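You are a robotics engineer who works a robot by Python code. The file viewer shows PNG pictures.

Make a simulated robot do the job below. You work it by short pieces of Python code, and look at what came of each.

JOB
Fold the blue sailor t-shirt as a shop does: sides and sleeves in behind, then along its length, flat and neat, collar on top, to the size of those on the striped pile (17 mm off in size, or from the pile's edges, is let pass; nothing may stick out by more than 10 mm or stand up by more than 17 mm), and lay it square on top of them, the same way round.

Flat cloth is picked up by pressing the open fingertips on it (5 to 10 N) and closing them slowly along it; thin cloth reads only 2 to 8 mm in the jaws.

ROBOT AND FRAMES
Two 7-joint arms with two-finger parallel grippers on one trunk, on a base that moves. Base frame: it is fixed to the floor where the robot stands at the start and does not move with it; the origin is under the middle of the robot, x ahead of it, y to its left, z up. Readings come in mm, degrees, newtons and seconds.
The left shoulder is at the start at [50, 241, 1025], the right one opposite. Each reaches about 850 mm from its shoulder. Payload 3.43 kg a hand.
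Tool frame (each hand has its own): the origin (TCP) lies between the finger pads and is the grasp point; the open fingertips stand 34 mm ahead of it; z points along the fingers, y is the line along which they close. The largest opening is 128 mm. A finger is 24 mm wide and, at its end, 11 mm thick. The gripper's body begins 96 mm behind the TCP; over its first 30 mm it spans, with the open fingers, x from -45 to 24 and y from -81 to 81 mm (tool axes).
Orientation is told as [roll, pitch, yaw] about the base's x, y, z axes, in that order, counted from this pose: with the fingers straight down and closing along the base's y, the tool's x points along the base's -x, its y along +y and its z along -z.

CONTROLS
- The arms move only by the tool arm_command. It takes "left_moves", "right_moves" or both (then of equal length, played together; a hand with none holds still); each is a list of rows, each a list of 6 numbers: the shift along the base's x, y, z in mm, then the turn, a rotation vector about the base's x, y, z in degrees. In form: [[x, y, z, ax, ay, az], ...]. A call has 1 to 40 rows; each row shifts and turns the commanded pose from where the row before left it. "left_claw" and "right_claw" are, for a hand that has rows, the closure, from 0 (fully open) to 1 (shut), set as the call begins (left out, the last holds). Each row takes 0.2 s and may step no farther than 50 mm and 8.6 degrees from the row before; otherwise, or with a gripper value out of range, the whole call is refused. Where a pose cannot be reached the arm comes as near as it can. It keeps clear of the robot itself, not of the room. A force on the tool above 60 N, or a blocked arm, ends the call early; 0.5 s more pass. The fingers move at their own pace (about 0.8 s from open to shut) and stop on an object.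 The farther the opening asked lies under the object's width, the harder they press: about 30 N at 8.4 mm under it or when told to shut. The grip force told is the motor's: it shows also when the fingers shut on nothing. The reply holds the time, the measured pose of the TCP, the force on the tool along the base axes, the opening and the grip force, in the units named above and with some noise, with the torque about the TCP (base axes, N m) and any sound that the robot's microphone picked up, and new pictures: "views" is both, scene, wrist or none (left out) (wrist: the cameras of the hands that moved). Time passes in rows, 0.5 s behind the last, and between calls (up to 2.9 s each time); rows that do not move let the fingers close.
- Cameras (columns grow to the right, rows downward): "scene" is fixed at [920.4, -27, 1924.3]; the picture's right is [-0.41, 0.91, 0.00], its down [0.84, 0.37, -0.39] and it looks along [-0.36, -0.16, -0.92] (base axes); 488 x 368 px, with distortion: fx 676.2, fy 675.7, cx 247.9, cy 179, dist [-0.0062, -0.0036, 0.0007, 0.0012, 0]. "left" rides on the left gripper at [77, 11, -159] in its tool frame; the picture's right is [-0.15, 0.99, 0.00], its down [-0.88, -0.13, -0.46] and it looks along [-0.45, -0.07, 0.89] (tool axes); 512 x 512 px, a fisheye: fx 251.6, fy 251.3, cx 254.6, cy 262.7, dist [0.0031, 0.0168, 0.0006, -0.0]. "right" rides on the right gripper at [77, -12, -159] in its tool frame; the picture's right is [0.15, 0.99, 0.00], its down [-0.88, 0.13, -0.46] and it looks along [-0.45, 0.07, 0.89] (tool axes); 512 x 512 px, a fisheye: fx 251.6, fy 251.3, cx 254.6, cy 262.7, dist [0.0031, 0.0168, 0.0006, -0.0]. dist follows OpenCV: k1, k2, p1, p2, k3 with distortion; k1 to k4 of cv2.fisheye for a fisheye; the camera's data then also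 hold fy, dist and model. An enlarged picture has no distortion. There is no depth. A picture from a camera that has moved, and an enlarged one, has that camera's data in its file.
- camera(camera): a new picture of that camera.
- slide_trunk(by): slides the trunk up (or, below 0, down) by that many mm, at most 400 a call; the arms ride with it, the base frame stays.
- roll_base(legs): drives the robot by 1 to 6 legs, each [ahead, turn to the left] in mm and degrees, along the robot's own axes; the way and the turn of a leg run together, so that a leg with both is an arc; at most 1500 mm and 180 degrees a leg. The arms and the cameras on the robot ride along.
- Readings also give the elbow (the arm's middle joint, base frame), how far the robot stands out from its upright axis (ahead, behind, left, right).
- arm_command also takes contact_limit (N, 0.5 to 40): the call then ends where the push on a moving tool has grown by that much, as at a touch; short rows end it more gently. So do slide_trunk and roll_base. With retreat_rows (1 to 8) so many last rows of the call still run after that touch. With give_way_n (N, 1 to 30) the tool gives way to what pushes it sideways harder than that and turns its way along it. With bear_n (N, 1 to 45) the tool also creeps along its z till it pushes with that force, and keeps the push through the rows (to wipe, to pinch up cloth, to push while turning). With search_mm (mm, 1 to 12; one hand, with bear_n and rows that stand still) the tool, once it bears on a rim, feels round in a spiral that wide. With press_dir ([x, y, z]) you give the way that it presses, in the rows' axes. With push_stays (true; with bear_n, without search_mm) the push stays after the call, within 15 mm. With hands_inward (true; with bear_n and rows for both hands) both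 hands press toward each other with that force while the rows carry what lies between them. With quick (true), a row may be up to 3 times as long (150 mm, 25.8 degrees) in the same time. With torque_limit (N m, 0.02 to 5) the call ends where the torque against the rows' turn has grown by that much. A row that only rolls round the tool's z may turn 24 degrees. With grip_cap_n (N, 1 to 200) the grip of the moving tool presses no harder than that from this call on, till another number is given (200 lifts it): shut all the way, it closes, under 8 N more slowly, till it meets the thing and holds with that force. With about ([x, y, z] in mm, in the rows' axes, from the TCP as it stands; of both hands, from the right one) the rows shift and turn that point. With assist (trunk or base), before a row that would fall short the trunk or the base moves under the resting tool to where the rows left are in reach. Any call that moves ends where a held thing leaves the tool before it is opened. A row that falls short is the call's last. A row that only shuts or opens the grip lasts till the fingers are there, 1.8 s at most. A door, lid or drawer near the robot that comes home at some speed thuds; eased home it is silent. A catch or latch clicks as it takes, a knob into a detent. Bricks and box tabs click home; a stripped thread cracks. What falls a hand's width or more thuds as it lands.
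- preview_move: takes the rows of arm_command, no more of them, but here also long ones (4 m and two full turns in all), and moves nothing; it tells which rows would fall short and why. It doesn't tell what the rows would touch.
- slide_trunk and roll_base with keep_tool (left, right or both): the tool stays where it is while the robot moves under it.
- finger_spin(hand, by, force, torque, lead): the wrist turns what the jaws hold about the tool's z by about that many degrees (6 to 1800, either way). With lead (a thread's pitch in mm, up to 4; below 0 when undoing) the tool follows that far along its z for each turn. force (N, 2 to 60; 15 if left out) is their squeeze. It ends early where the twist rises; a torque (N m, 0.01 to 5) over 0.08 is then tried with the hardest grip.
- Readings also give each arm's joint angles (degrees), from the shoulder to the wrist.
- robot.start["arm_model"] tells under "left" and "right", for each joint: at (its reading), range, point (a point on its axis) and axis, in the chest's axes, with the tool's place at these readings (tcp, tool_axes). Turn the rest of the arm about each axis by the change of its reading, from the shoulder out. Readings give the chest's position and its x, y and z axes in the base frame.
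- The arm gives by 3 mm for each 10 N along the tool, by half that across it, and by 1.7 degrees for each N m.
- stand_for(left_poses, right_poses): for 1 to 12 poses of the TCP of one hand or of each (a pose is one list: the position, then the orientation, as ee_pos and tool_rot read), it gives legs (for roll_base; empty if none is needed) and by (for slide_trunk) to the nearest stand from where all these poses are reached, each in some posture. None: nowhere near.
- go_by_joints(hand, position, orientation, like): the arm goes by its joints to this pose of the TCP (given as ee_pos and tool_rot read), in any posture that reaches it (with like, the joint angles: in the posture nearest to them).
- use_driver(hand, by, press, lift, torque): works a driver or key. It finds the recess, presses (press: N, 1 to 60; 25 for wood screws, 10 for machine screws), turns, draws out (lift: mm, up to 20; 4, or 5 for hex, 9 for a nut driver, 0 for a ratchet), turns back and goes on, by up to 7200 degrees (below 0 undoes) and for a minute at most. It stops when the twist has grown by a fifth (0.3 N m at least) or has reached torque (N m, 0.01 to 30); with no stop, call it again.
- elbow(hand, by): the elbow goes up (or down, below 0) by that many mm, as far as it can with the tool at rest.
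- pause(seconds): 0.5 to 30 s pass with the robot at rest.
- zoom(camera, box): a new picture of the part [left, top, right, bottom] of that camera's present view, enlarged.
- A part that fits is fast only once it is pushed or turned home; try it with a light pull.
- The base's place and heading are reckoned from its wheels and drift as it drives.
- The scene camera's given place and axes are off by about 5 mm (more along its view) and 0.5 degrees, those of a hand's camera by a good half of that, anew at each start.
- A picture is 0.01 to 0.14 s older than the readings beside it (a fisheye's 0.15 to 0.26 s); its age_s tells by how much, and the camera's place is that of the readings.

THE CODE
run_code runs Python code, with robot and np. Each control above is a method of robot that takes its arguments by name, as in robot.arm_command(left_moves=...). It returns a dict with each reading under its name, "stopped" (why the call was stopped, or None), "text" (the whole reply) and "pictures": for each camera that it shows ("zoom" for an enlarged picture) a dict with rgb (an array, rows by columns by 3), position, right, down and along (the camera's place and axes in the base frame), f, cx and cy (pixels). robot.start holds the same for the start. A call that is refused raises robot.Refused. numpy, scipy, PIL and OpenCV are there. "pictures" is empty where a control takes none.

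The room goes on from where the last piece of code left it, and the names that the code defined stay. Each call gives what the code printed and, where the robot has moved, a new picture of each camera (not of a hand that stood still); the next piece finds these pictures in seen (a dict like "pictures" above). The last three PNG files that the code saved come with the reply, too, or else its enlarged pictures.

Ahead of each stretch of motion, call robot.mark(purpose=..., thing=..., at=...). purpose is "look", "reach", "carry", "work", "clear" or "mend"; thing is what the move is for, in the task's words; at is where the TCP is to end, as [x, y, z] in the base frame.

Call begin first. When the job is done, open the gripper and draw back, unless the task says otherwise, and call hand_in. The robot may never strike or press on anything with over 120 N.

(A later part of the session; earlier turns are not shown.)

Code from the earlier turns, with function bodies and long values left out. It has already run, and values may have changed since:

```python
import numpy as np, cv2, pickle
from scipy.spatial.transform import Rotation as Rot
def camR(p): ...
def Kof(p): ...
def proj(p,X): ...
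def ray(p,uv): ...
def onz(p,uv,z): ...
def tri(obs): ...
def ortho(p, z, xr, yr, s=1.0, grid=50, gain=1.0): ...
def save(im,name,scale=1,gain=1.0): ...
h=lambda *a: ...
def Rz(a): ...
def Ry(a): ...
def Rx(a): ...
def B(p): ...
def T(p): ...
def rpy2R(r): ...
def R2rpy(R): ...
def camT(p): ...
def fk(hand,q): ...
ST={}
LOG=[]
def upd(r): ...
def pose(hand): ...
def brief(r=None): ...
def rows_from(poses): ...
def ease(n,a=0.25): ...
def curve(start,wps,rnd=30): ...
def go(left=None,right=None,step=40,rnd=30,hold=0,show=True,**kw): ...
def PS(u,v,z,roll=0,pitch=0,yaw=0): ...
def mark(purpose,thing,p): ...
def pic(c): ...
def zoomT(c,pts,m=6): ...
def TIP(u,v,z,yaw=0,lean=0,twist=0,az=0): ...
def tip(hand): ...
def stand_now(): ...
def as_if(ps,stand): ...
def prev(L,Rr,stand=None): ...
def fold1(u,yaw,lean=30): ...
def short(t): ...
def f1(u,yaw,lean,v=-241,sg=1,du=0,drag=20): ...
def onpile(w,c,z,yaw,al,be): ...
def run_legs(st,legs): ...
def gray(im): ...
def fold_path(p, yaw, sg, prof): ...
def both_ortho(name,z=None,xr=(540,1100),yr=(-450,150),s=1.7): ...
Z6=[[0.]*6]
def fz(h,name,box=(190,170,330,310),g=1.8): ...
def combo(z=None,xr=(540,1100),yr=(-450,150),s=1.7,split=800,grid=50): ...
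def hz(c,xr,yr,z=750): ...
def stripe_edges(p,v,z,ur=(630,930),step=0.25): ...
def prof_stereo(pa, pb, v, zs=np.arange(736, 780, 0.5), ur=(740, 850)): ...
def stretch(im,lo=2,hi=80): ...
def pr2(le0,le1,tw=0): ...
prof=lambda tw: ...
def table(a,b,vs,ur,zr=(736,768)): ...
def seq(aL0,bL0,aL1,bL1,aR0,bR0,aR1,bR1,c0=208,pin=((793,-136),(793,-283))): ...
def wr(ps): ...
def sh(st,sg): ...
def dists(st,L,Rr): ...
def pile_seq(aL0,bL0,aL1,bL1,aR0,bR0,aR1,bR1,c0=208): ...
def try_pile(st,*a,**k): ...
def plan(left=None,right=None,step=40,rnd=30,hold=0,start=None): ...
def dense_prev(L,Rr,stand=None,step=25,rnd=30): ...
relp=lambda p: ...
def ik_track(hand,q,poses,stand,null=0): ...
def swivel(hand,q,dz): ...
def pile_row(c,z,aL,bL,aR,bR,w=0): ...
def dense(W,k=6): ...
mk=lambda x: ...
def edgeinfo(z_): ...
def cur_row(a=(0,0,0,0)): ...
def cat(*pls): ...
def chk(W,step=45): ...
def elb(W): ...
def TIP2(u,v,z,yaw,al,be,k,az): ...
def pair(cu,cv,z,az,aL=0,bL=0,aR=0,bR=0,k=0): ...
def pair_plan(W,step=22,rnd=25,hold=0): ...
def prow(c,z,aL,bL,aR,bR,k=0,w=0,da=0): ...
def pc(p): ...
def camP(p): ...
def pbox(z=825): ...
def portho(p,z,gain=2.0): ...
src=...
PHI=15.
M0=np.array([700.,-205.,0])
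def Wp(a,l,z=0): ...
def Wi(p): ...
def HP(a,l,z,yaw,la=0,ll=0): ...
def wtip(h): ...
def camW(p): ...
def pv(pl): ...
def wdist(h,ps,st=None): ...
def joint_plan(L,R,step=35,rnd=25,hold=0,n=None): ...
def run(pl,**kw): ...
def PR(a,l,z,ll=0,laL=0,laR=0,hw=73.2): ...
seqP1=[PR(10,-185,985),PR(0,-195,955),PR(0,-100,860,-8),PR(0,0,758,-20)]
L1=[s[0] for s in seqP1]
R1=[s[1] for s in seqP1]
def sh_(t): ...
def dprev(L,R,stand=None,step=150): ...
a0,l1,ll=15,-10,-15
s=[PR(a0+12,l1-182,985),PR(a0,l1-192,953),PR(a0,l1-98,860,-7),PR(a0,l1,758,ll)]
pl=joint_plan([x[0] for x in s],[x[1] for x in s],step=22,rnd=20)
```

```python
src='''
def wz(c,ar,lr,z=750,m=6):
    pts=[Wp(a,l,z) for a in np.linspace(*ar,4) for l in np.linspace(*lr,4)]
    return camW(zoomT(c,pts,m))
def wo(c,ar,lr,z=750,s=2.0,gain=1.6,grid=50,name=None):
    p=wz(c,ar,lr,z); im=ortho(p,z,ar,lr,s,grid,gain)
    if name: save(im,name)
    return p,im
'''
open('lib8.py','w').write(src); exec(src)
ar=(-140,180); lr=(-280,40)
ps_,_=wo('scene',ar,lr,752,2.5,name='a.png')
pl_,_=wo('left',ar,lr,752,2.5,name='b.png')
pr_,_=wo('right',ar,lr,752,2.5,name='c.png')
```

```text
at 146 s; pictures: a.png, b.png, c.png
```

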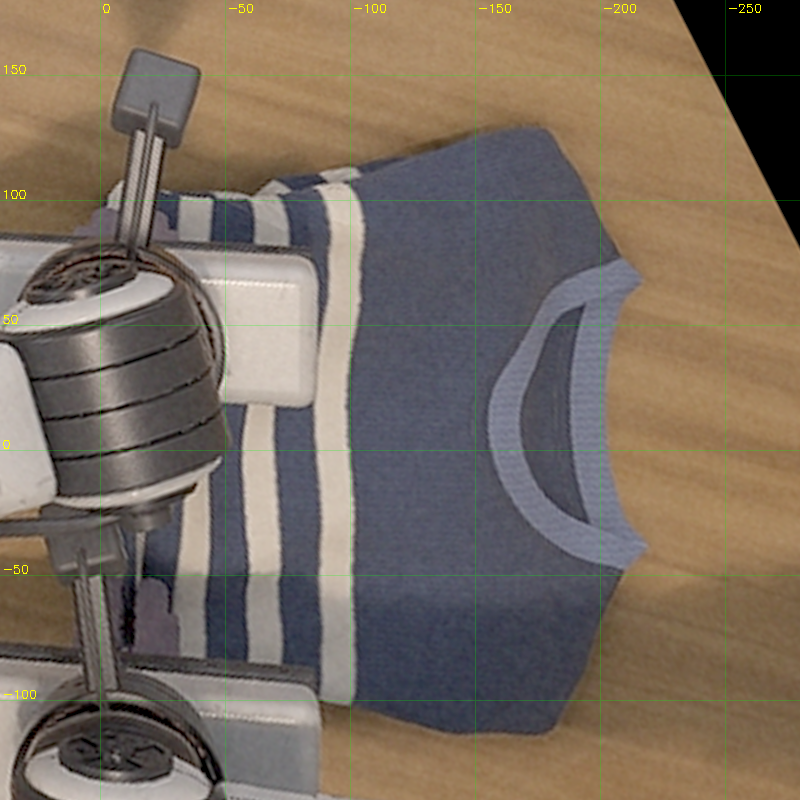

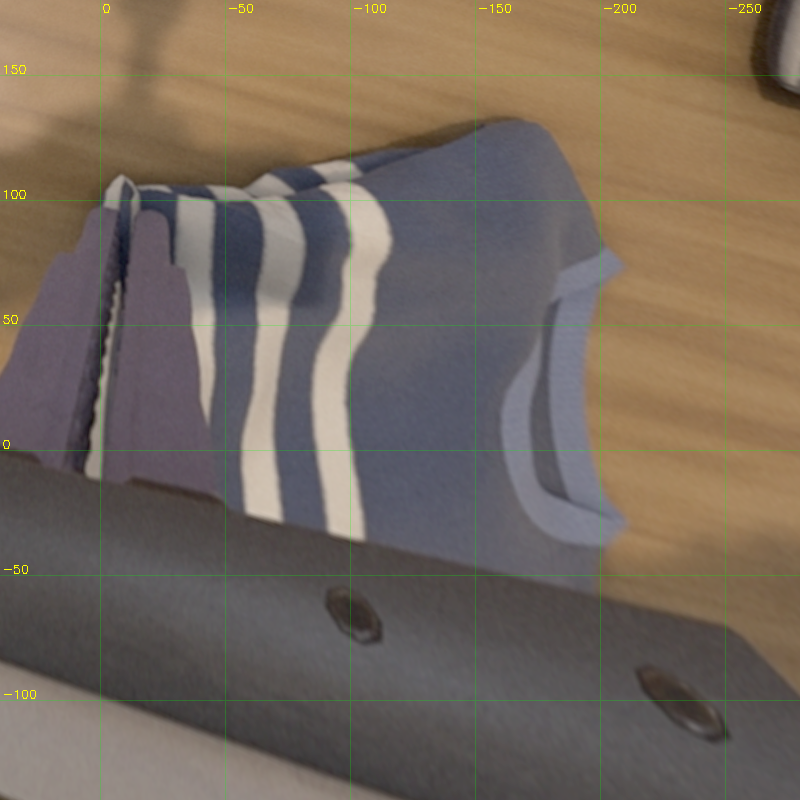

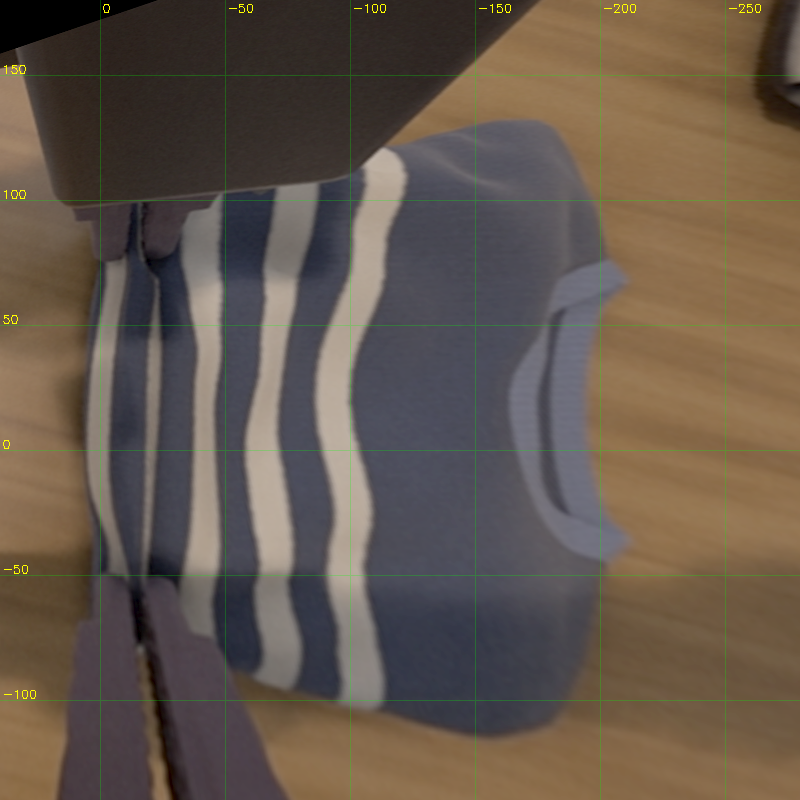

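```python
def cl(w): return 1-w/128.
L=[HP(88,-5,810,-180,0,-10),HP(82,-120,830,-180),HP(78,-200,790,-180),HP(78,-204,768,-180)]
R=[HP(-60,-5,810,-180,0,-10),HP(-85,-150,860,-160),HP(-95,-270,880,-130),HP(-95,-300,880,-120)]
pl=joint_plan(L,R,step=35,rnd=25); print(len(pl['left_moves']),pv(pl))
if 'every row' in pv(pl):
    mark('clear','blue sailor t-shirt',pose('left')[0])
    upd(robot.arm_command(left_moves=Z6,right_moves=Z6,left_claw=cl(36),right_claw=cl(30)))
    mark('reach','collar of the blue sailor t-shirt',L[-1][0])
    r=run(pl,right_claw=cl(45))
    pl_,_=wo('left',(-20,170),(-270,-80),746,4,name='b.png')
    ps_,_=wo('scene',ar,lr,752,2.5,name='a.png')
```

```text
15 every row is in reach
STOPPED: stopped in row 11 (right hand): the arm was blocked (forearm on something outside); the commanded pose is now the measured one
l uvz [ 814.1 -321.9  853.9] rpy [ 2.000e-01 -1.000e-01 -1.649e+02] F [-1.5  1.4  0.1] w 36.2 gf 0.2 elb [ 686.  -51. 1112.] q [ 84.   7. -92.  77. -95.  86.  84.]
r uvz [ 662.3 -401.5  899.7] rpy [   0.3    0.2 -136.2] F [-0.4 -0.8 -0.6] w 44.8 gf 0.0 elb [ 672. -702. 1161.] q [ 94.  33. -96. 127. -90.  85.  52.]
base [ 333.4 -322.5] 2.3 chest z 1144.7 out [580.0, 280.0, 320.0, 450.0] t 149.5
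tips W [  79.9 -142.6  819.9] [ -87.1 -180.2  865.7]
at 150 s; pictures: scene, right, left, b.png, a.png
```

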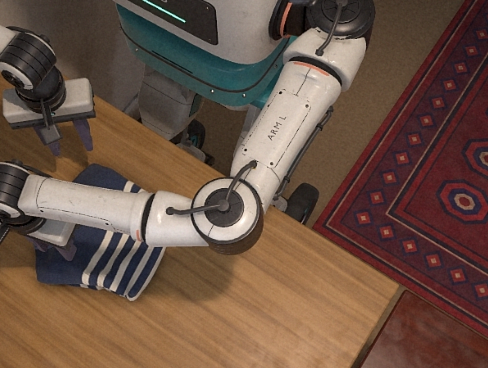

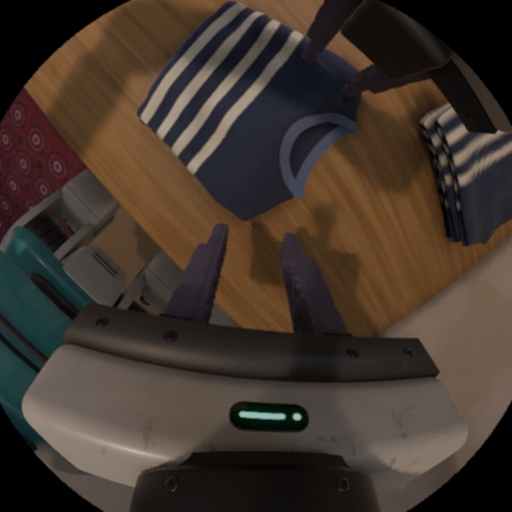

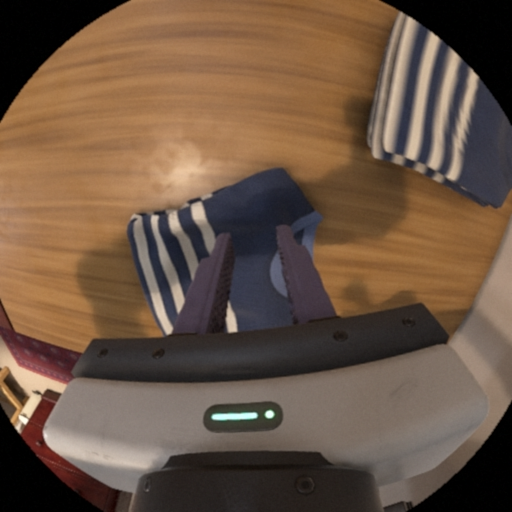

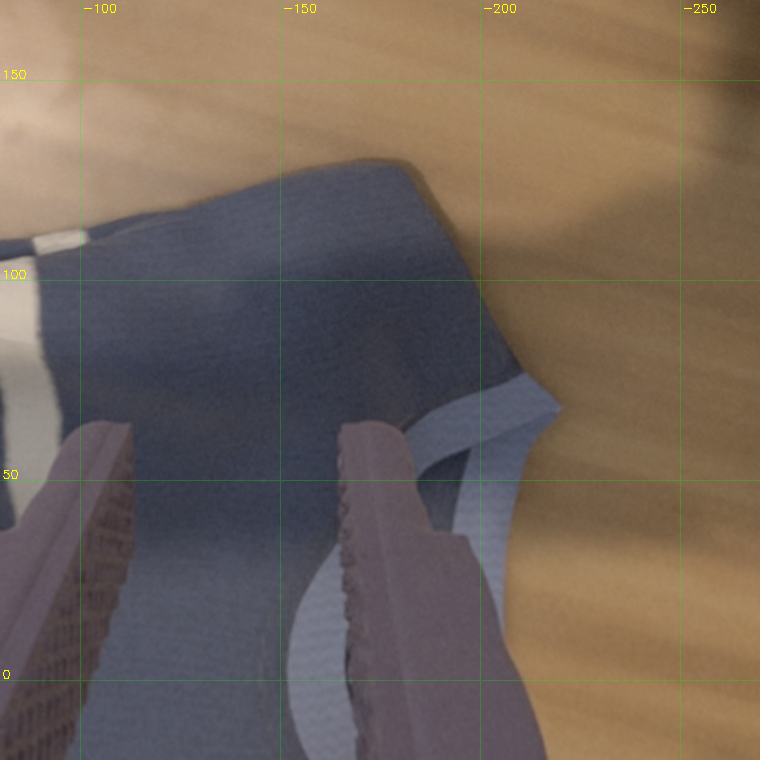

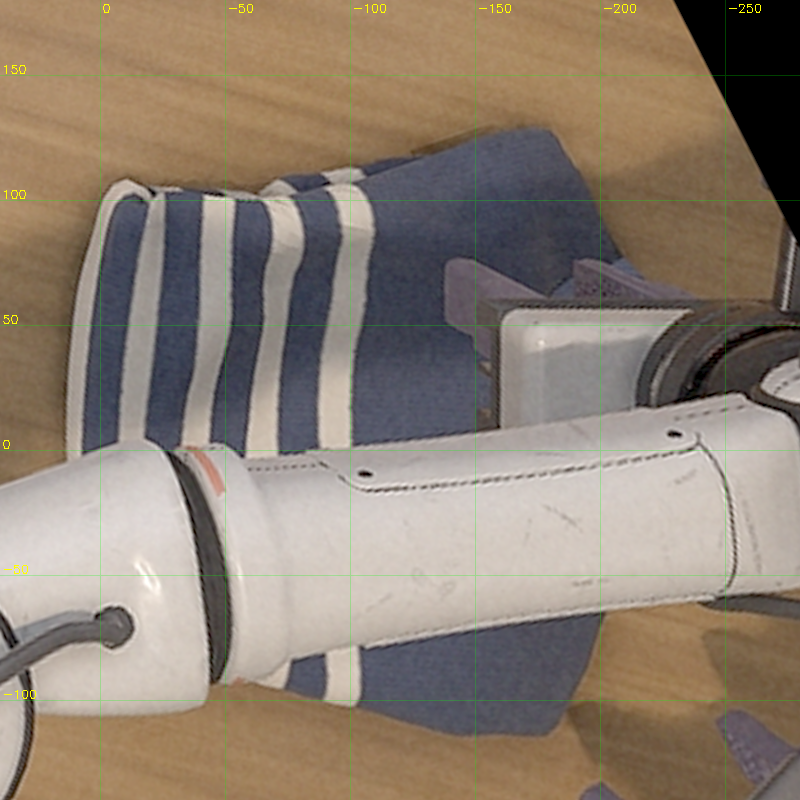

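```python
print(r['text'][:1800])
_,_,pts,_=fk('right',ST['right_joint angles']); print(pts.round())
print(np.linalg.norm(pts[3]-pts[1]),np.linalg.norm(pts[5]-pts[3]))
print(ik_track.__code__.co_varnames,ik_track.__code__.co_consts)
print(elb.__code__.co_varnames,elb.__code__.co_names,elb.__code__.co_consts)
E=[(np.array(x['right_elbow']),np.array(x['chest position']),x['right_joint angles'],x['robot x, y, heading']) for x in LOG if 'right_elbow' in x]
for e,c,q,b in E[-30:]:
    _,_,p,_=fk('right',q); s_,el,w=p[1],p[3],p[5]; n=(w-s_)/np.linalg.norm(w-s_); d=(el-s_)-((el-s_)@n)*n
    up=np.array([0,0,1.])-n[2]*n; up/=np.linalg.norm(up); out=np.cross(n,up)
    print(T(e).round(),'w',w.round(),'r',round(np.linalg.norm(d)),'elev',round(np.degrees(np.arctan2(d@up,d@out))))
```

```text
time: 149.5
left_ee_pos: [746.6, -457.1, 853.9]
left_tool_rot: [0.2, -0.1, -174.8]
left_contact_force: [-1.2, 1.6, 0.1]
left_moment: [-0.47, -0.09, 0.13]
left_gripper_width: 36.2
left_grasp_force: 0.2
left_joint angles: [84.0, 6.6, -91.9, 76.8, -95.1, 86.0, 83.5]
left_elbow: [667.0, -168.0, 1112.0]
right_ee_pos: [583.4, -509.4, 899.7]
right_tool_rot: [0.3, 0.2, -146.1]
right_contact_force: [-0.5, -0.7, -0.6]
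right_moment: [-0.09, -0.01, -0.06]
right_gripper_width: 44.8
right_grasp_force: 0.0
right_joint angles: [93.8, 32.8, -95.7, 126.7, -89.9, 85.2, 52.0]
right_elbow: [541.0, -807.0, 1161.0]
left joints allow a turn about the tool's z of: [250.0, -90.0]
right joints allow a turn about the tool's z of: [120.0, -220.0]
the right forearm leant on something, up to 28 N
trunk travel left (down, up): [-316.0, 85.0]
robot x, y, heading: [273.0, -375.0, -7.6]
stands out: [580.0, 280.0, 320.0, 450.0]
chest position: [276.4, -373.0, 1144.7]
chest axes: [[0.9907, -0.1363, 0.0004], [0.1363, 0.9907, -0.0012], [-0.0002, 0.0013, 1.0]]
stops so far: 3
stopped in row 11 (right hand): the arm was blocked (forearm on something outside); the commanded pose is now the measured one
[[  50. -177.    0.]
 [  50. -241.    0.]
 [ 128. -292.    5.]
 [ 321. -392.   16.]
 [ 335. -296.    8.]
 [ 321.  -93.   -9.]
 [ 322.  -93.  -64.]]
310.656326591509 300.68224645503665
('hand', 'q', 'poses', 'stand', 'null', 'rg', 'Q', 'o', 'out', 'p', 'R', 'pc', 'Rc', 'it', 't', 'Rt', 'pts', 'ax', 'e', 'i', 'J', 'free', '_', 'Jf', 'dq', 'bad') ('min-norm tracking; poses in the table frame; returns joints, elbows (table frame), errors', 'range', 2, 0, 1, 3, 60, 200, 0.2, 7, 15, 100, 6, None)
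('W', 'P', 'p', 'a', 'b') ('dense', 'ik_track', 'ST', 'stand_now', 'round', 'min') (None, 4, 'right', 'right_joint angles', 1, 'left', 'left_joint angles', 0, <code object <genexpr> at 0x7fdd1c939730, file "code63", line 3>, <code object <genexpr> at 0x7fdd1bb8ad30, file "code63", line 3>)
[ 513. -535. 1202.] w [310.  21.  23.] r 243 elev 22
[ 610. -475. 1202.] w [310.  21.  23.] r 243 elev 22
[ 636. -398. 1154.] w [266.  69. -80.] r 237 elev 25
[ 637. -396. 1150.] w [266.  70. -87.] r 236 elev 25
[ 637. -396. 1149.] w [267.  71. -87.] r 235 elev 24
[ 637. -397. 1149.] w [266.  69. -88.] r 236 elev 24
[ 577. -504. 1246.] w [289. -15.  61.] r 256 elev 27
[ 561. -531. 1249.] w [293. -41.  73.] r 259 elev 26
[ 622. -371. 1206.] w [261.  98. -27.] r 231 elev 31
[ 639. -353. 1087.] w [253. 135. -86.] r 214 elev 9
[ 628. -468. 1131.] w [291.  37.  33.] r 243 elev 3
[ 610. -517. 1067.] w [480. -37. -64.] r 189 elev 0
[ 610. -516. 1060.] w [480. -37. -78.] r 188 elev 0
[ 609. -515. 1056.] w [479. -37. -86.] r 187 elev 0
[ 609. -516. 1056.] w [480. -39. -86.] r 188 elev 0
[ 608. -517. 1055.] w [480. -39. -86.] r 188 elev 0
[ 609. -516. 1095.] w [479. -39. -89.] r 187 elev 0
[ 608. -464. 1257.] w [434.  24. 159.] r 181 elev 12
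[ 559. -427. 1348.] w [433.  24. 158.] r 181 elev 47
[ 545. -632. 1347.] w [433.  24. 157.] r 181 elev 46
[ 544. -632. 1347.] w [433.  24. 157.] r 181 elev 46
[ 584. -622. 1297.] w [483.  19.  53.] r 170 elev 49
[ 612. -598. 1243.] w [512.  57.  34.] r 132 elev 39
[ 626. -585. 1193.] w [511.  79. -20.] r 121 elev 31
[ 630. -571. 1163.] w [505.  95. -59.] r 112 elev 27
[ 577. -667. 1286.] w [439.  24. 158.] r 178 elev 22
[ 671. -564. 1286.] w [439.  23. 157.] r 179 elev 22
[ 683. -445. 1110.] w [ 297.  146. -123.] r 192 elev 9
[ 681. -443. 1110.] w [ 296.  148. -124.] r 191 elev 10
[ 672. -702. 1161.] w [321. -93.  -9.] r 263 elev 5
at 150 s; pictures: none, as the robot has not moved
```

```python
src='''
def rows_poses(h,rows,start=None):
    p,R=start or pose(h); out=[]
    for r_ in rows:
        p=p+T(r_[:3]); R=Rot.from_rotvec(T(r_[3:]),degrees=True).as_matrix()@R; out.append((p,R))
    return out
def elbow_at(ps,st=None,elev=0):
    st=st or stand_now(); s_=sh(st,-1); w=wr(ps); d=np.linalg.norm(w-s_); n=(w-s_)/d
    a=min((310.7**2-300.7**2+d*d)/(2*d),310.7); r_=np.sqrt(310.7**2-a*a)
    up=np.array([0,0,1.])-n[2]*n; up/=np.linalg.norm(up); out=np.cross(n,up)
    return s_+a*n+r_*(np.cos(np.radians(elev))*out+np.sin(np.radians(elev))*up)
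def emin(pl,st=None):
    if 'right_moves' not in pl: return None
    return round(min(elbow_at(ps,st)[1] for ps in rows_poses('right',pl['right_moves'])))
def ok(pl,lim=-665):
    t=pv(pl); e=emin(pl); n=len(next(iter(pl.values())))
    print('rows',n,'|',t[:330],'| right elbow v',e)
    return 'every row' in t and (e is None or e>lim)
'''
open('lib9.py','w').write(src); exec(src)
print(elbow_at(pose('right')).round())
mark('mend','right elbow away from the wall',pose('right')[0])
r=upd(robot.elbow(hand='right',by=170)); brief(r)
L=[HP(78,-196,795,-180),HP(78,-204,770,-180),HP(78,-204,760,-180)]
pl=joint_plan(L,None,step=30,rnd=15)
if ok(pl):
    mark('reach','collar of the blue sailor t-shirt',L[-1][0])
    r=run(pl)
    pl_,_=wo('left',(-20,170),(-270,-80),744,4,name='b.png')
```

```text
[ 670. -702. 1140.]
STOPPED: stopped (right hand): the arm was blocked; the commanded pose is now the measured one
l uvz [ 814.4 -321.4  852.4] rpy [ 1.000e-01 -1.000e-01 -1.648e+02] F [-1.5  1.7  0.4] w 36.2 gf 0.1 elb [ 686.  -51. 1110.] q [ 84.   7. -92.  77. -95.  86.  84.]
r uvz [ 662.6 -401.8  899.5] rpy [ 3.000e-01  1.000e-01 -1.363e+02] F [ 1.1 -0.7  0.4] w 44.8 gf 0.0 elb [ 671. -699. 1178.] q [  98.   32. -100.  127.  -88.   82.   52.]
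base [ 333.4 -322.6] 2.3 chest z 1143.4 out [580.0, 280.0, 320.0, 450.0] t 150.4
rows 4 | every row is in reach | right elbow v None
l uvz [ 827.5 -381.8  795. ] rpy [ 1.000e-01 -2.000e-01 -1.649e+02] F [-1.1  0.5  0.4] w 36.2 gf 0.1 elb [ 679. -126. 1080.] q [ 78.  -7. -95.  57. -98.  81.  79.]
r uvz [ 662.4 -401.6  899.3] rpy [ 3.000e-01  1.000e-01 -1.363e+02] F [ 1.1 -0.8  0.3] w 44.8 gf 0.1 elb [ 671. -700. 1177.] q [  98.   32. -100.  127.  -88.   82.   52.]
base [ 333.4 -322.5] 2.3 chest z 1143.4 out [590.0, 280.0, 300.0, 450.0] t 151.8
tips W [  77.2 -203.8  761. ] [ -87.1 -180.3  865.3]
at 152 s; pictures: scene, left, b.png
```

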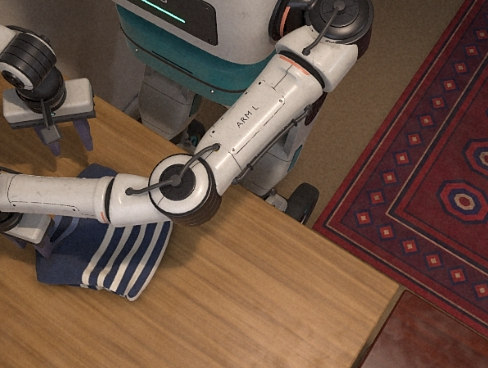

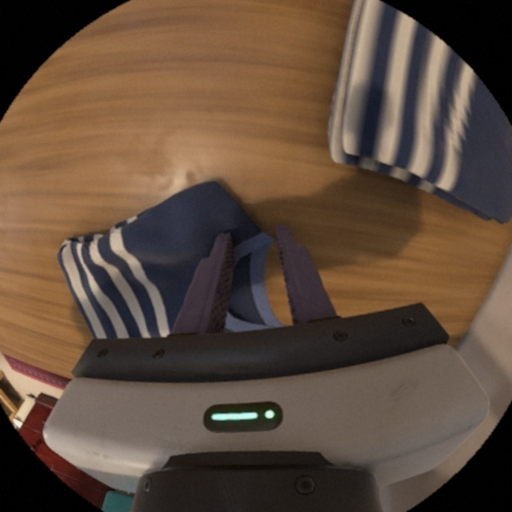

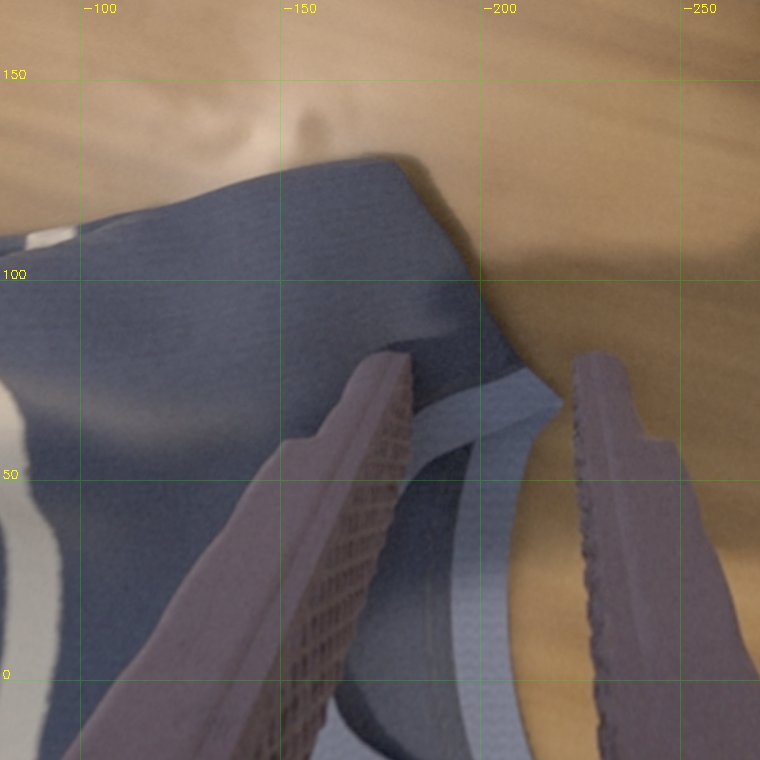

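```python
print(LOG[-2]['text'][-700:]); print(LOG[-1]['text'][-500:])
for tgt in[HP(-87,-120,865,-155),HP(-87,-100,860,-160),HP(-75,-110,850,-160),HP(-100,-80,850,-160)]:
    pl=joint_plan(None,[tgt],step=25); ok(pl); print([elbow_at(p)[1].round() for p in rows_poses('right',pl['right_moves'])])
```

```text
6.2]
right_contact_force: [1.0, -0.9, 0.4]
right_moment: [-0.02, 0.2, -0.11]
right_gripper_width: 44.8
right_grasp_force: 0.0
right_joint angles: [97.9, 32.3, -99.6, 126.7, -88.1, 81.8, 52.0]
right_elbow: [541.0, -804.0, 1178.0]
right hand out of reach, approached as far as the arm can: row 1
the right forearm leant on something, up to 32 N
trunk travel left (down, up): [-314.0, 87.0]
robot x, y, heading: [273.0, -375.1, -7.6]
stands out: [580.0, 280.0, 320.0, 450.0]
chest position: [276.7, -373.2, 1143.4]
chest axes: [[0.9907, -0.1363, 0.0001], [0.1363, 0.9907, -0.0011], [0.0, 0.0012, 1.0]]
stops so far: 4
stopped (right hand): the arm was blocked; the commanded pose is now the measured one
force: 0.1
right_joint angles: [97.8, 32.4, -99.5, 126.7, -88.1, 81.9, 52.1]
right_elbow: [541.0, -805.0, 1177.0]
left joints allow a turn about the tool's z of: [250.0, -90.0]
the right forearm leant on something, up to 8 N
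trunk travel left (down, up): [-314.0, 87.0]
robot x, y, heading: [273.0, -375.0, -7.6]
stands out: [590.0, 280.0, 300.0, 450.0]
chest position: [276.6, -373.1, 1143.4]
chest axes: [[0.9907, -0.1363, 0.0002], [0.1363, 0.9907, -0.0012], [-0.0001, 0.0012, 1.0]]
stops so far: 4
rows 3 | every row is in reach | right elbow v -684
[np.float64(-684.0), np.float64(-659.0), np.float64(-640.0)]
rows 4 | every row is in reach | right elbow v -686
[np.float64(-686.0), np.float64(-661.0), np.float64(-636.0), np.float64(-619.0)]
rows 4 | right hand would fall short: row 4 (row 4: the arm would meet the other arm; short by 10.0 mm and 1.0 degrees; the last pose is in reach with the trunk moved by -50.0 mm; with assist the robot looks for a place from which the rows are in reach) | right elbow v -687
[np.float64(-687.0), np.float64(-665.0), np.float64(-643.0), np.float64(-628.0)]
rows 5 | every row is in reach | right elbow v -688
[np.float64(-688.0), np.float64(-664.0), np.float64(-639.0), np.float64(-613.0), np.float64(-599.0)]
at 152 s; pictures: scene
```

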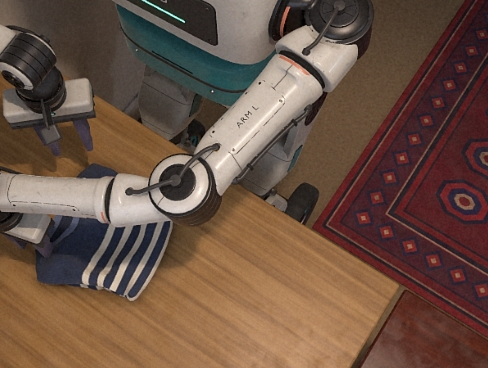

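```python
pl=joint_plan(None,[HP(-92,-118,890,-150)],step=25)
if ok(pl,-690):
    mark('mend','right elbow away from the wall',HP(-92,-118,890,-150)[0])
    r=run(pl); print([l for l in r['text'].split('\n') if 'leant' in l])
    mark('reach','collar of the blue sailor t-shirt',HP(78,-204,742,-180)[0])
    upd(robot.arm_command(**joint_plan([HP(78,-204,749,-180)],None,step=20)))
    r=upd(robot.arm_command(left_moves=Z6*6,bear_n=7)); brief(r); print(wtip('left').round(1))
    pl_,_=wo('left',(-20,170),(-270,-80),744,4,name='b.png')
```

```text
rows 4 | every row is in reach | right elbow v -690
at 152 s; pictures: scene
```

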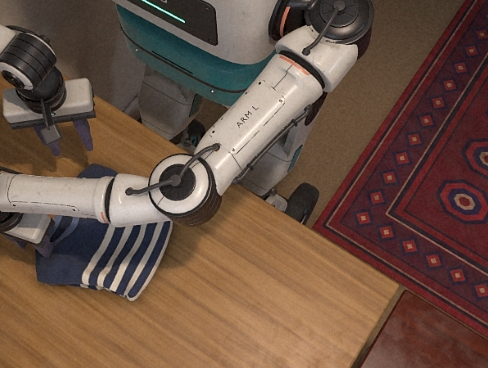

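```python
pl=joint_plan(None,[HP(-90,-116,885,-152)],step=25)
print([round(elbow_at(p)[1]) for p in rows_poses('right',pl['right_moves'])])
if ok(pl,-695):
    mark('mend','right elbow away from the wall',HP(-90,-116,885,-152)[0])
    r=run(pl); print([l for l in r['text'].split('\n') if 'leant' in l])
    if not r['stopped']:
        mark('reach','collar of the blue sailor t-shirt',HP(78,-204,742,-180)[0])
        upd(robot.arm_command(**joint_plan([HP(78,-204,749,-180)],None,step=20)))
        r=upd(robot.arm_command(left_moves=Z6*6,bear_n=7)); brief(r); print(wtip('left').round(1))
        pl_,_=wo('left',(-20,170),(-270,-80),744,4,name='b.png')
```

```text
[-689, -670, -650, -637]
rows 4 | every row is in reach | right elbow v -689
l uvz [ 827.8 -382.5  795.3] rpy [ 0.000e+00 -1.000e-01 -1.648e+02] F [-1.2  0.6  0.1] w 36.2 gf 0.0 elb [ 679. -126. 1081.] q [ 78.  -7. -95.  57. -98.  81.  79.]
r uvz [ 642.5 -341.3  918.8] rpy [-1.00e-01  0.00e+00 -1.37e+02] F [-0.6 -2.  -0.3] w 44.8 gf 0.0 elb [ 694. -636. 1187.] q [ 99.  20. -96. 122. -84.  83.  61.]
base [ 333.4 -322.5] 2.3 chest z 1143.4 out [590.0, 280.0, 300.0, 380.0] t 153.2
tips W [  77.4 -204.5  761.3] [ -90.8 -116.7  884.8]
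['the right forearm leant on something, up to 7 N']
l uvz [ 828.9 -381.8  778.2] rpy [-1.000e-01  0.000e+00 -1.653e+02] F [-2.2  0.8  5.6] w 36.2 gf 0.0 elb [ 676. -130. 1072.] q [ 77.  -8. -96.  55. -99.  80.  77.]
r uvz [ 642.8 -341.1  918.7] rpy [-1.00e-01  1.00e-01 -1.37e+02] F [-0.7 -1.8 -0.4] w 44.8 gf 0.0 elb [ 694. -636. 1187.] q [ 99.  20. -96. 122. -84.  83.  60.]
base [ 333.4 -322.5] 2.3 chest z 1143.4 out [590.0, 280.0, 300.0, 380.0] t 155.4
[  78.7 -204.1  744.2]
at 156 s; pictures: scene, right, left, b.png
```

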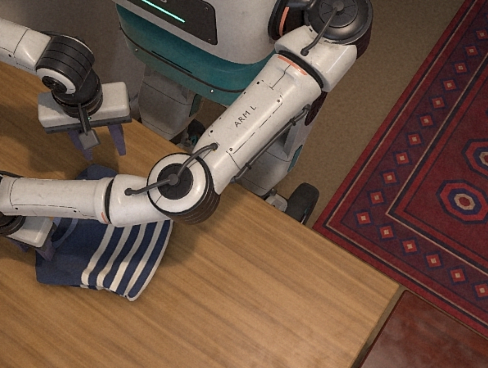

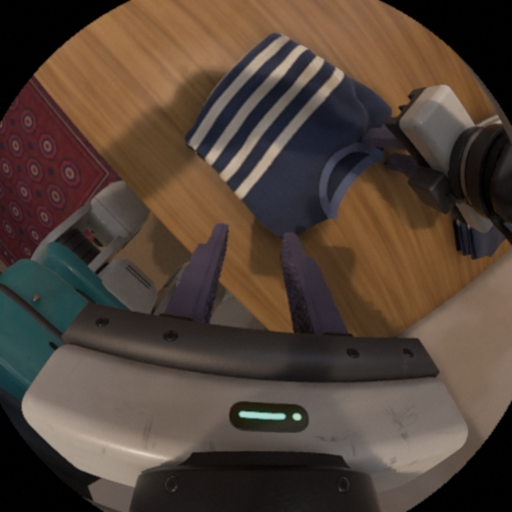

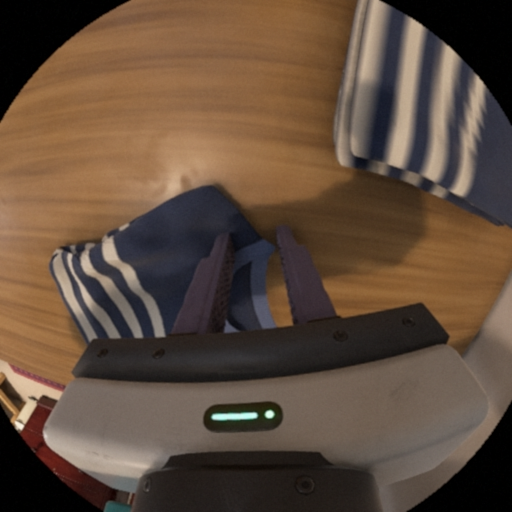

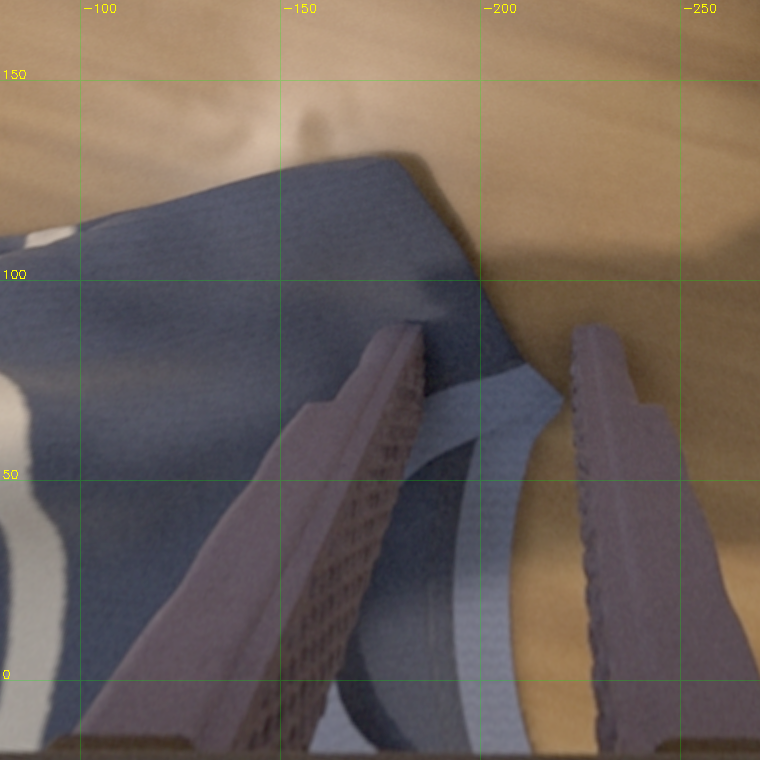

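```python
mark('work','collar of the blue sailor t-shirt',pose('left')[0])
t0=wtip('left')
rows=rows_from([pose('left'),HP(t0[0],t0[1],t0[2]-1,-180,0,3)])
r=upd(robot.arm_command(left_moves=rows+Z6*2,bear_n=7)); print(wtip('left').round(1),ST['left_contact_force'])
r=upd(robot.arm_command(left_moves=Z6*7,bear_n=7,left_claw=1,grip_cap_n=7)); brief(r); print(wtip('left').round(1))
pl_,_=wo('left',(-20,170),(-270,-80),744,4,name='b.png')
pr_,_=wo('right',(-140,170),(-270,40),750,2.5,name='c.png')
```

```text
[  78.6 -203.9  742.6] [-0.7, 0.9, 5.0]
l uvz [ 828.8 -383.5  776.5] rpy [  -3.3    0.4 -164.9] F [-1.3  1.   6.7] w 2.8 gf 6.6 elb [ 673. -149. 1073.] q [ 77. -12. -97.  50. -98.  82.  76.]
r uvz [ 642.7 -341.1  918.9] rpy [-1.00e-01  1.00e-01 -1.37e+02] F [-0.8 -1.9 -0.9] w 44.8 gf 0.1 elb [ 694. -636. 1187.] q [ 99.  20. -96. 122. -84.  83.  60.]
base [ 333.4 -322.5] 2.3 chest z 1143.4 out [590.0, 280.0, 300.0, 380.0] t 160.4
[  78.4 -203.8  742.6]
at 161 s; pictures: scene, left, b.png, c.png
```

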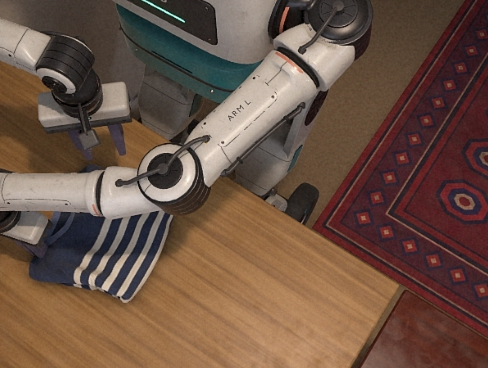

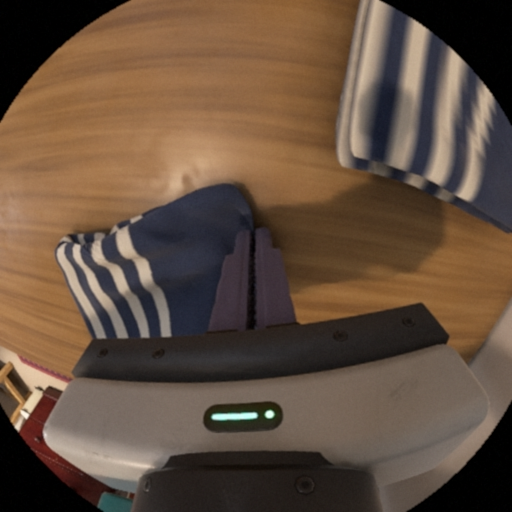

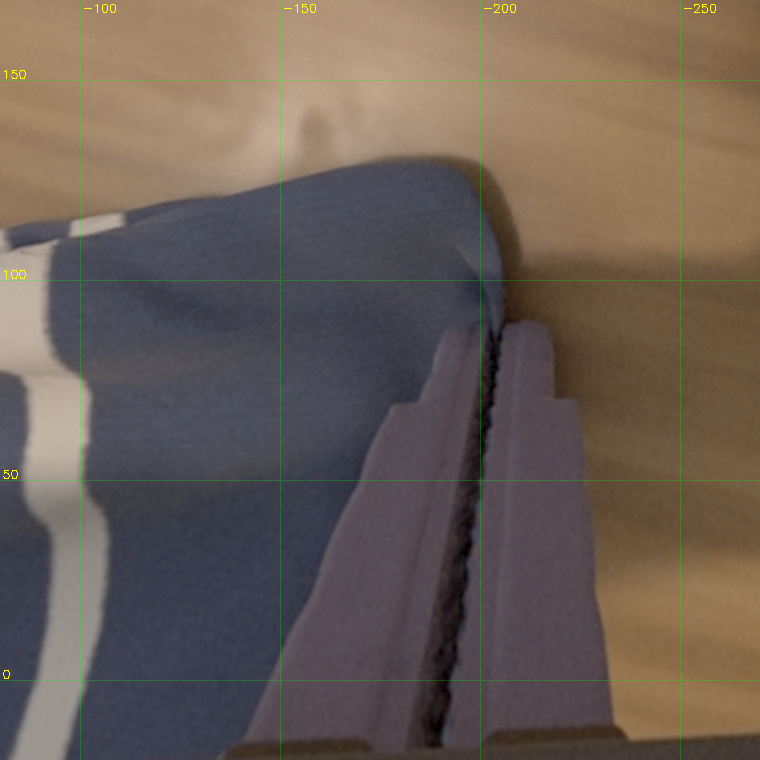

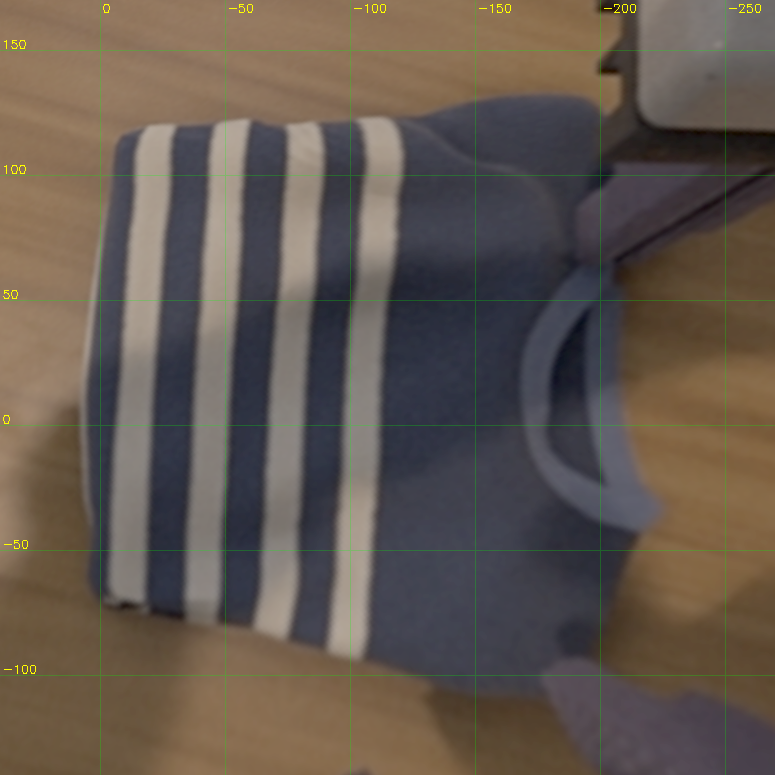

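```python
L=[HP(78,-192,785,-180,0,2),HP(80,-140,858,-180,0,0)]
pl=joint_plan(L,None,step=25,rnd=25)
if ok(pl):
    mark('work','blue sailor t-shirt',HP(90,140,880,-225)[0])
    r=run(pl,left_claw=1,grip_cap_n=25)
```

```text
rows 7 | every row is in reach | right elbow v None
l uvz [ 813.2 -319.4  888.8] rpy [   0.3   -0.6 -164.9] F [-1.5  0.9  0.4] w 2.2 gf 29.8 elb [ 687.  -46. 1128.] q [ 87.   8. -89.  78. -92.  89.  84.]
r uvz [ 643.  -341.2  918.7] rpy [  -0.2    0.  -137. ] F [-0.2 -2.5 -2. ] w 44.8 gf 0.1 elb [ 694. -636. 1187.] q [ 99.  20. -96. 122. -84.  83.  60.]
base [ 333.4 -322.5] 2.3 chest z 1143.4 out [580.0, 280.0, 320.0, 380.0] t 166.2
tips W [  79.4 -140.   854.8] [ -90.3 -116.7  884.7]
at 166 s; pictures: scene, left
```

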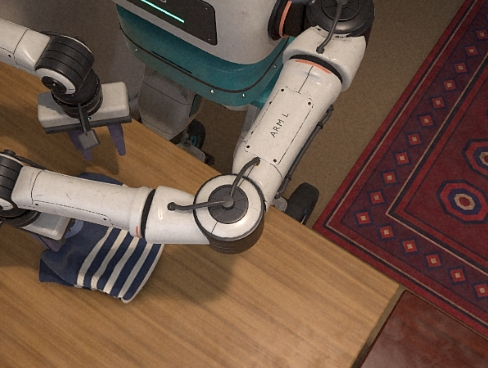

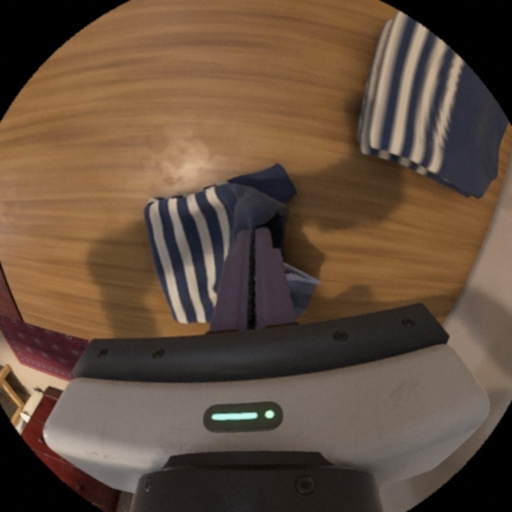

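```python
L=[HP(84,-60,905,-185),HP(88,40,920,-200),HP(92,120,890,-220),HP(95,160,860,-235)]
R=[HP(-88,-116,895,-150),HP(-60,-125,900,-140),HP(30,-150,880,-112),HP(105,-170,845,-90)]
pl=joint_plan(L,R,step=35,rnd=40)
if ok(pl):
    mark('work','blue sailor t-shirt',L[-1][0])
    r=run(pl)
    ps_,_=wo('scene',(-160,220),(-260,260),750,1.8,name='a.png')
    pr_,_=wo('right',(-140,220),(-260,160),748,2.2,name='c.png')
```

```text
rows 16 | every row is in reach | right elbow v -642
l uvz [750.8 -26.  893.7] rpy [  0.3   0.2 139.8] F [-1.2  0.1  1.1] w 2.2 gf 29.8 elb [ 538.  188. 1128.] q [ 84.  60. -86. 111. -93.  90.   8.]
r uvz [ 845.6 -341.9  878.3] rpy [  0.   -0.1 -74.9] F [ 0.3  1.4 -0.8] w 44.8 gf 0.1 elb [ 703. -605. 1144.] q [ 90.  14. -96.  77. -88.  84. -40.]
base [ 333.4 -322.5] 2.3 chest z 1143.4 out [580.0, 280.0, 560.0, 360.0] t 169.8
tips W [ 95.4 159.5 859.7] [ 105.2 -170.   844.3]
at 170 s; pictures: scene, right, left, a.png, c.png
```

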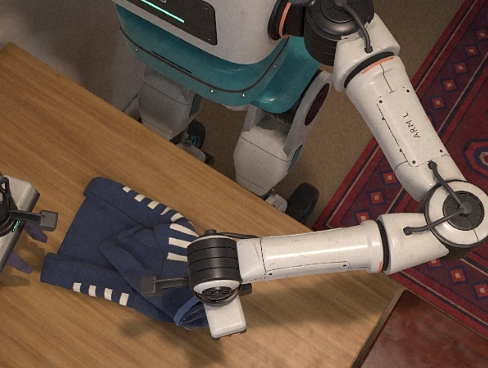

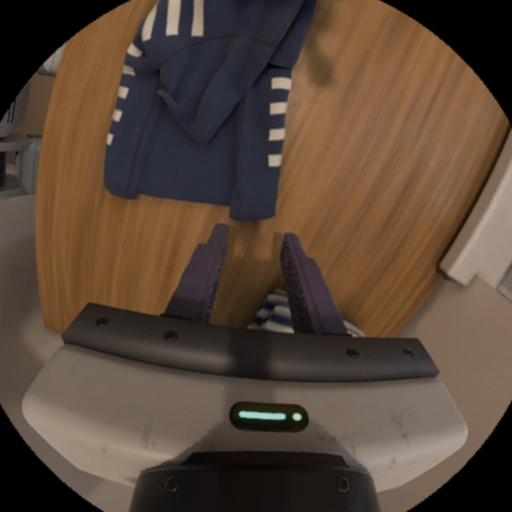

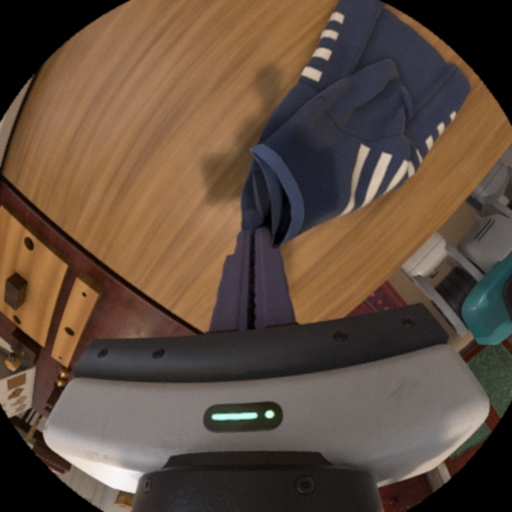

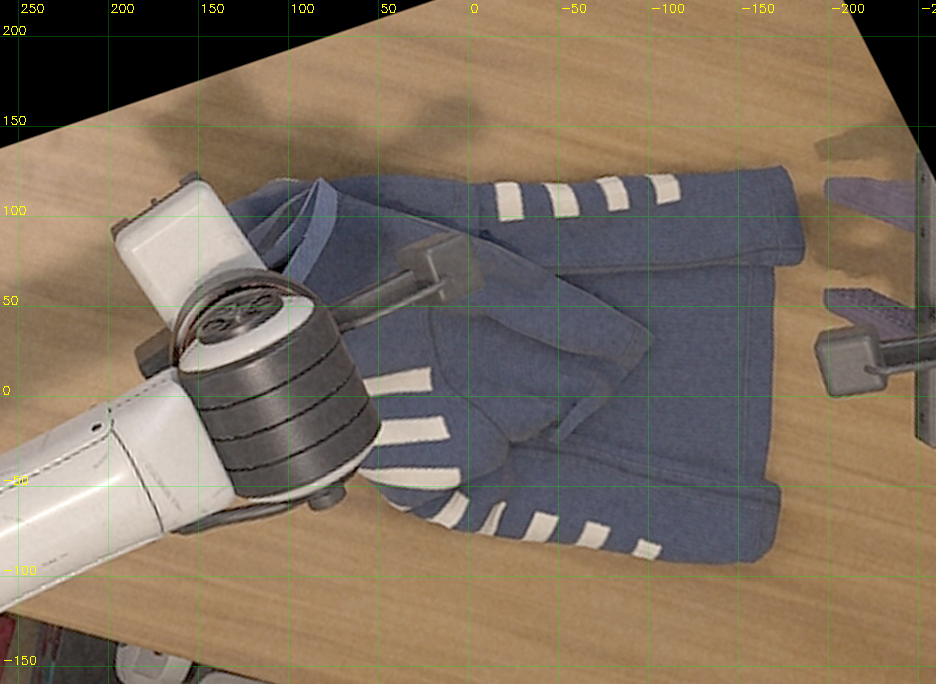

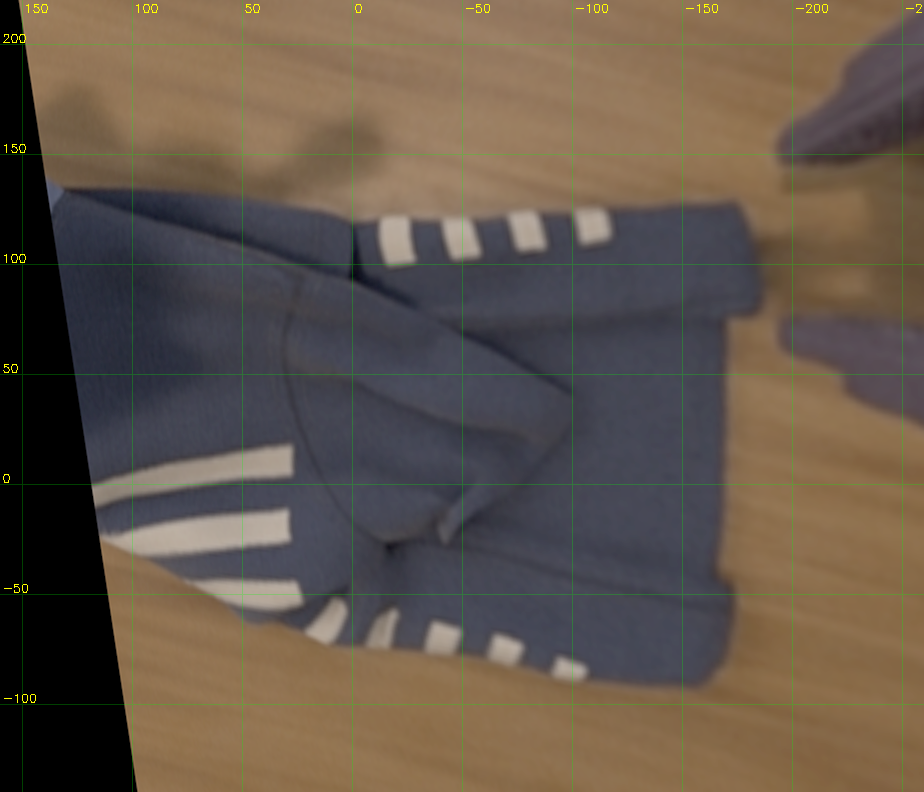

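```python
R=[HP(111,-162,790,-90),HP(112,-160,752,-90,-2,0)]
pl=joint_plan(None,R,step=30,rnd=15)
if ok(pl):
    mark('reach','hem of the blue sailor t-shirt',R[-1][0])
    r=run(pl)
    r=upd(robot.arm_command(right_moves=Z6*6,bear_n=7)); print(wtip('right').round(1),ST['right_contact_force'])
    pr_,_=wo('right',(0,200),(-220,-20),746,3.5,name='b.png')
    mark('work','hem of the blue sailor t-shirt',pose('right')[0])
    r=upd(robot.arm_command(right_moves=Z6*8,bear_n=7,right_claw=1,grip_cap_n=7)); brief(r); print(wtip('right').round(1))
    pr_,_=wo('right',(0,200),(-220,-20),746,3.5,name='c.png')
```

```text
rows 4 | every row is in reach | right elbow v -600
l uvz [750.9 -26.2 894.1] rpy [  0.3   0.2 139.8] F [-1.1  0.1  1.2] w 2.2 gf 29.9 elb [ 538.  187. 1128.] q [ 84.  60. -86. 111. -92.  90.   9.]
r uvz [ 849.8 -330.5  786.3] rpy [ -1.8   0.1 -75. ] F [ 0.2 -0.6 -1.9] w 44.8 gf 0.1 elb [ 701. -576. 1094.] q [  81.    9. -100.   67.  -92.   78.  -44.]
base [ 333.4 -322.5] 2.3 chest z 1143.4 out [580.0, 280.0, 560.0, 340.0] t 171.3
tips W [ 95.4 159.3 860.1] [ 111.1 -159.9  752.3]
[ 111.4 -159.5  743.2] [-0.4, -1.1, 8.5]
l uvz [750.5 -26.1 894.2] rpy [  0.2   0.3 139.9] F [-1.1  0.2  1.1] w 2.2 gf 29.9 elb [ 538.  187. 1128.] q [ 84.  60. -86. 111. -93.  90.   9.]
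r uvz [ 849.7 -329.3  778. ] rpy [ -2.1   0.4 -74.9] F [ 1.4 -2.5  6. ] w 5.5 gf 7.3 elb [ 701. -573. 1088.] q [  80.    8. -100.   66.  -92.   77.  -44.]
base [ 333.3 -322.6] 2.3 chest z 1143.4 out [590.0, 280.0, 560.0, 330.0] t 177.5
[ 111.1 -158.6  744. ]
at 178 s; pictures: scene, right, b.png, c.png
```

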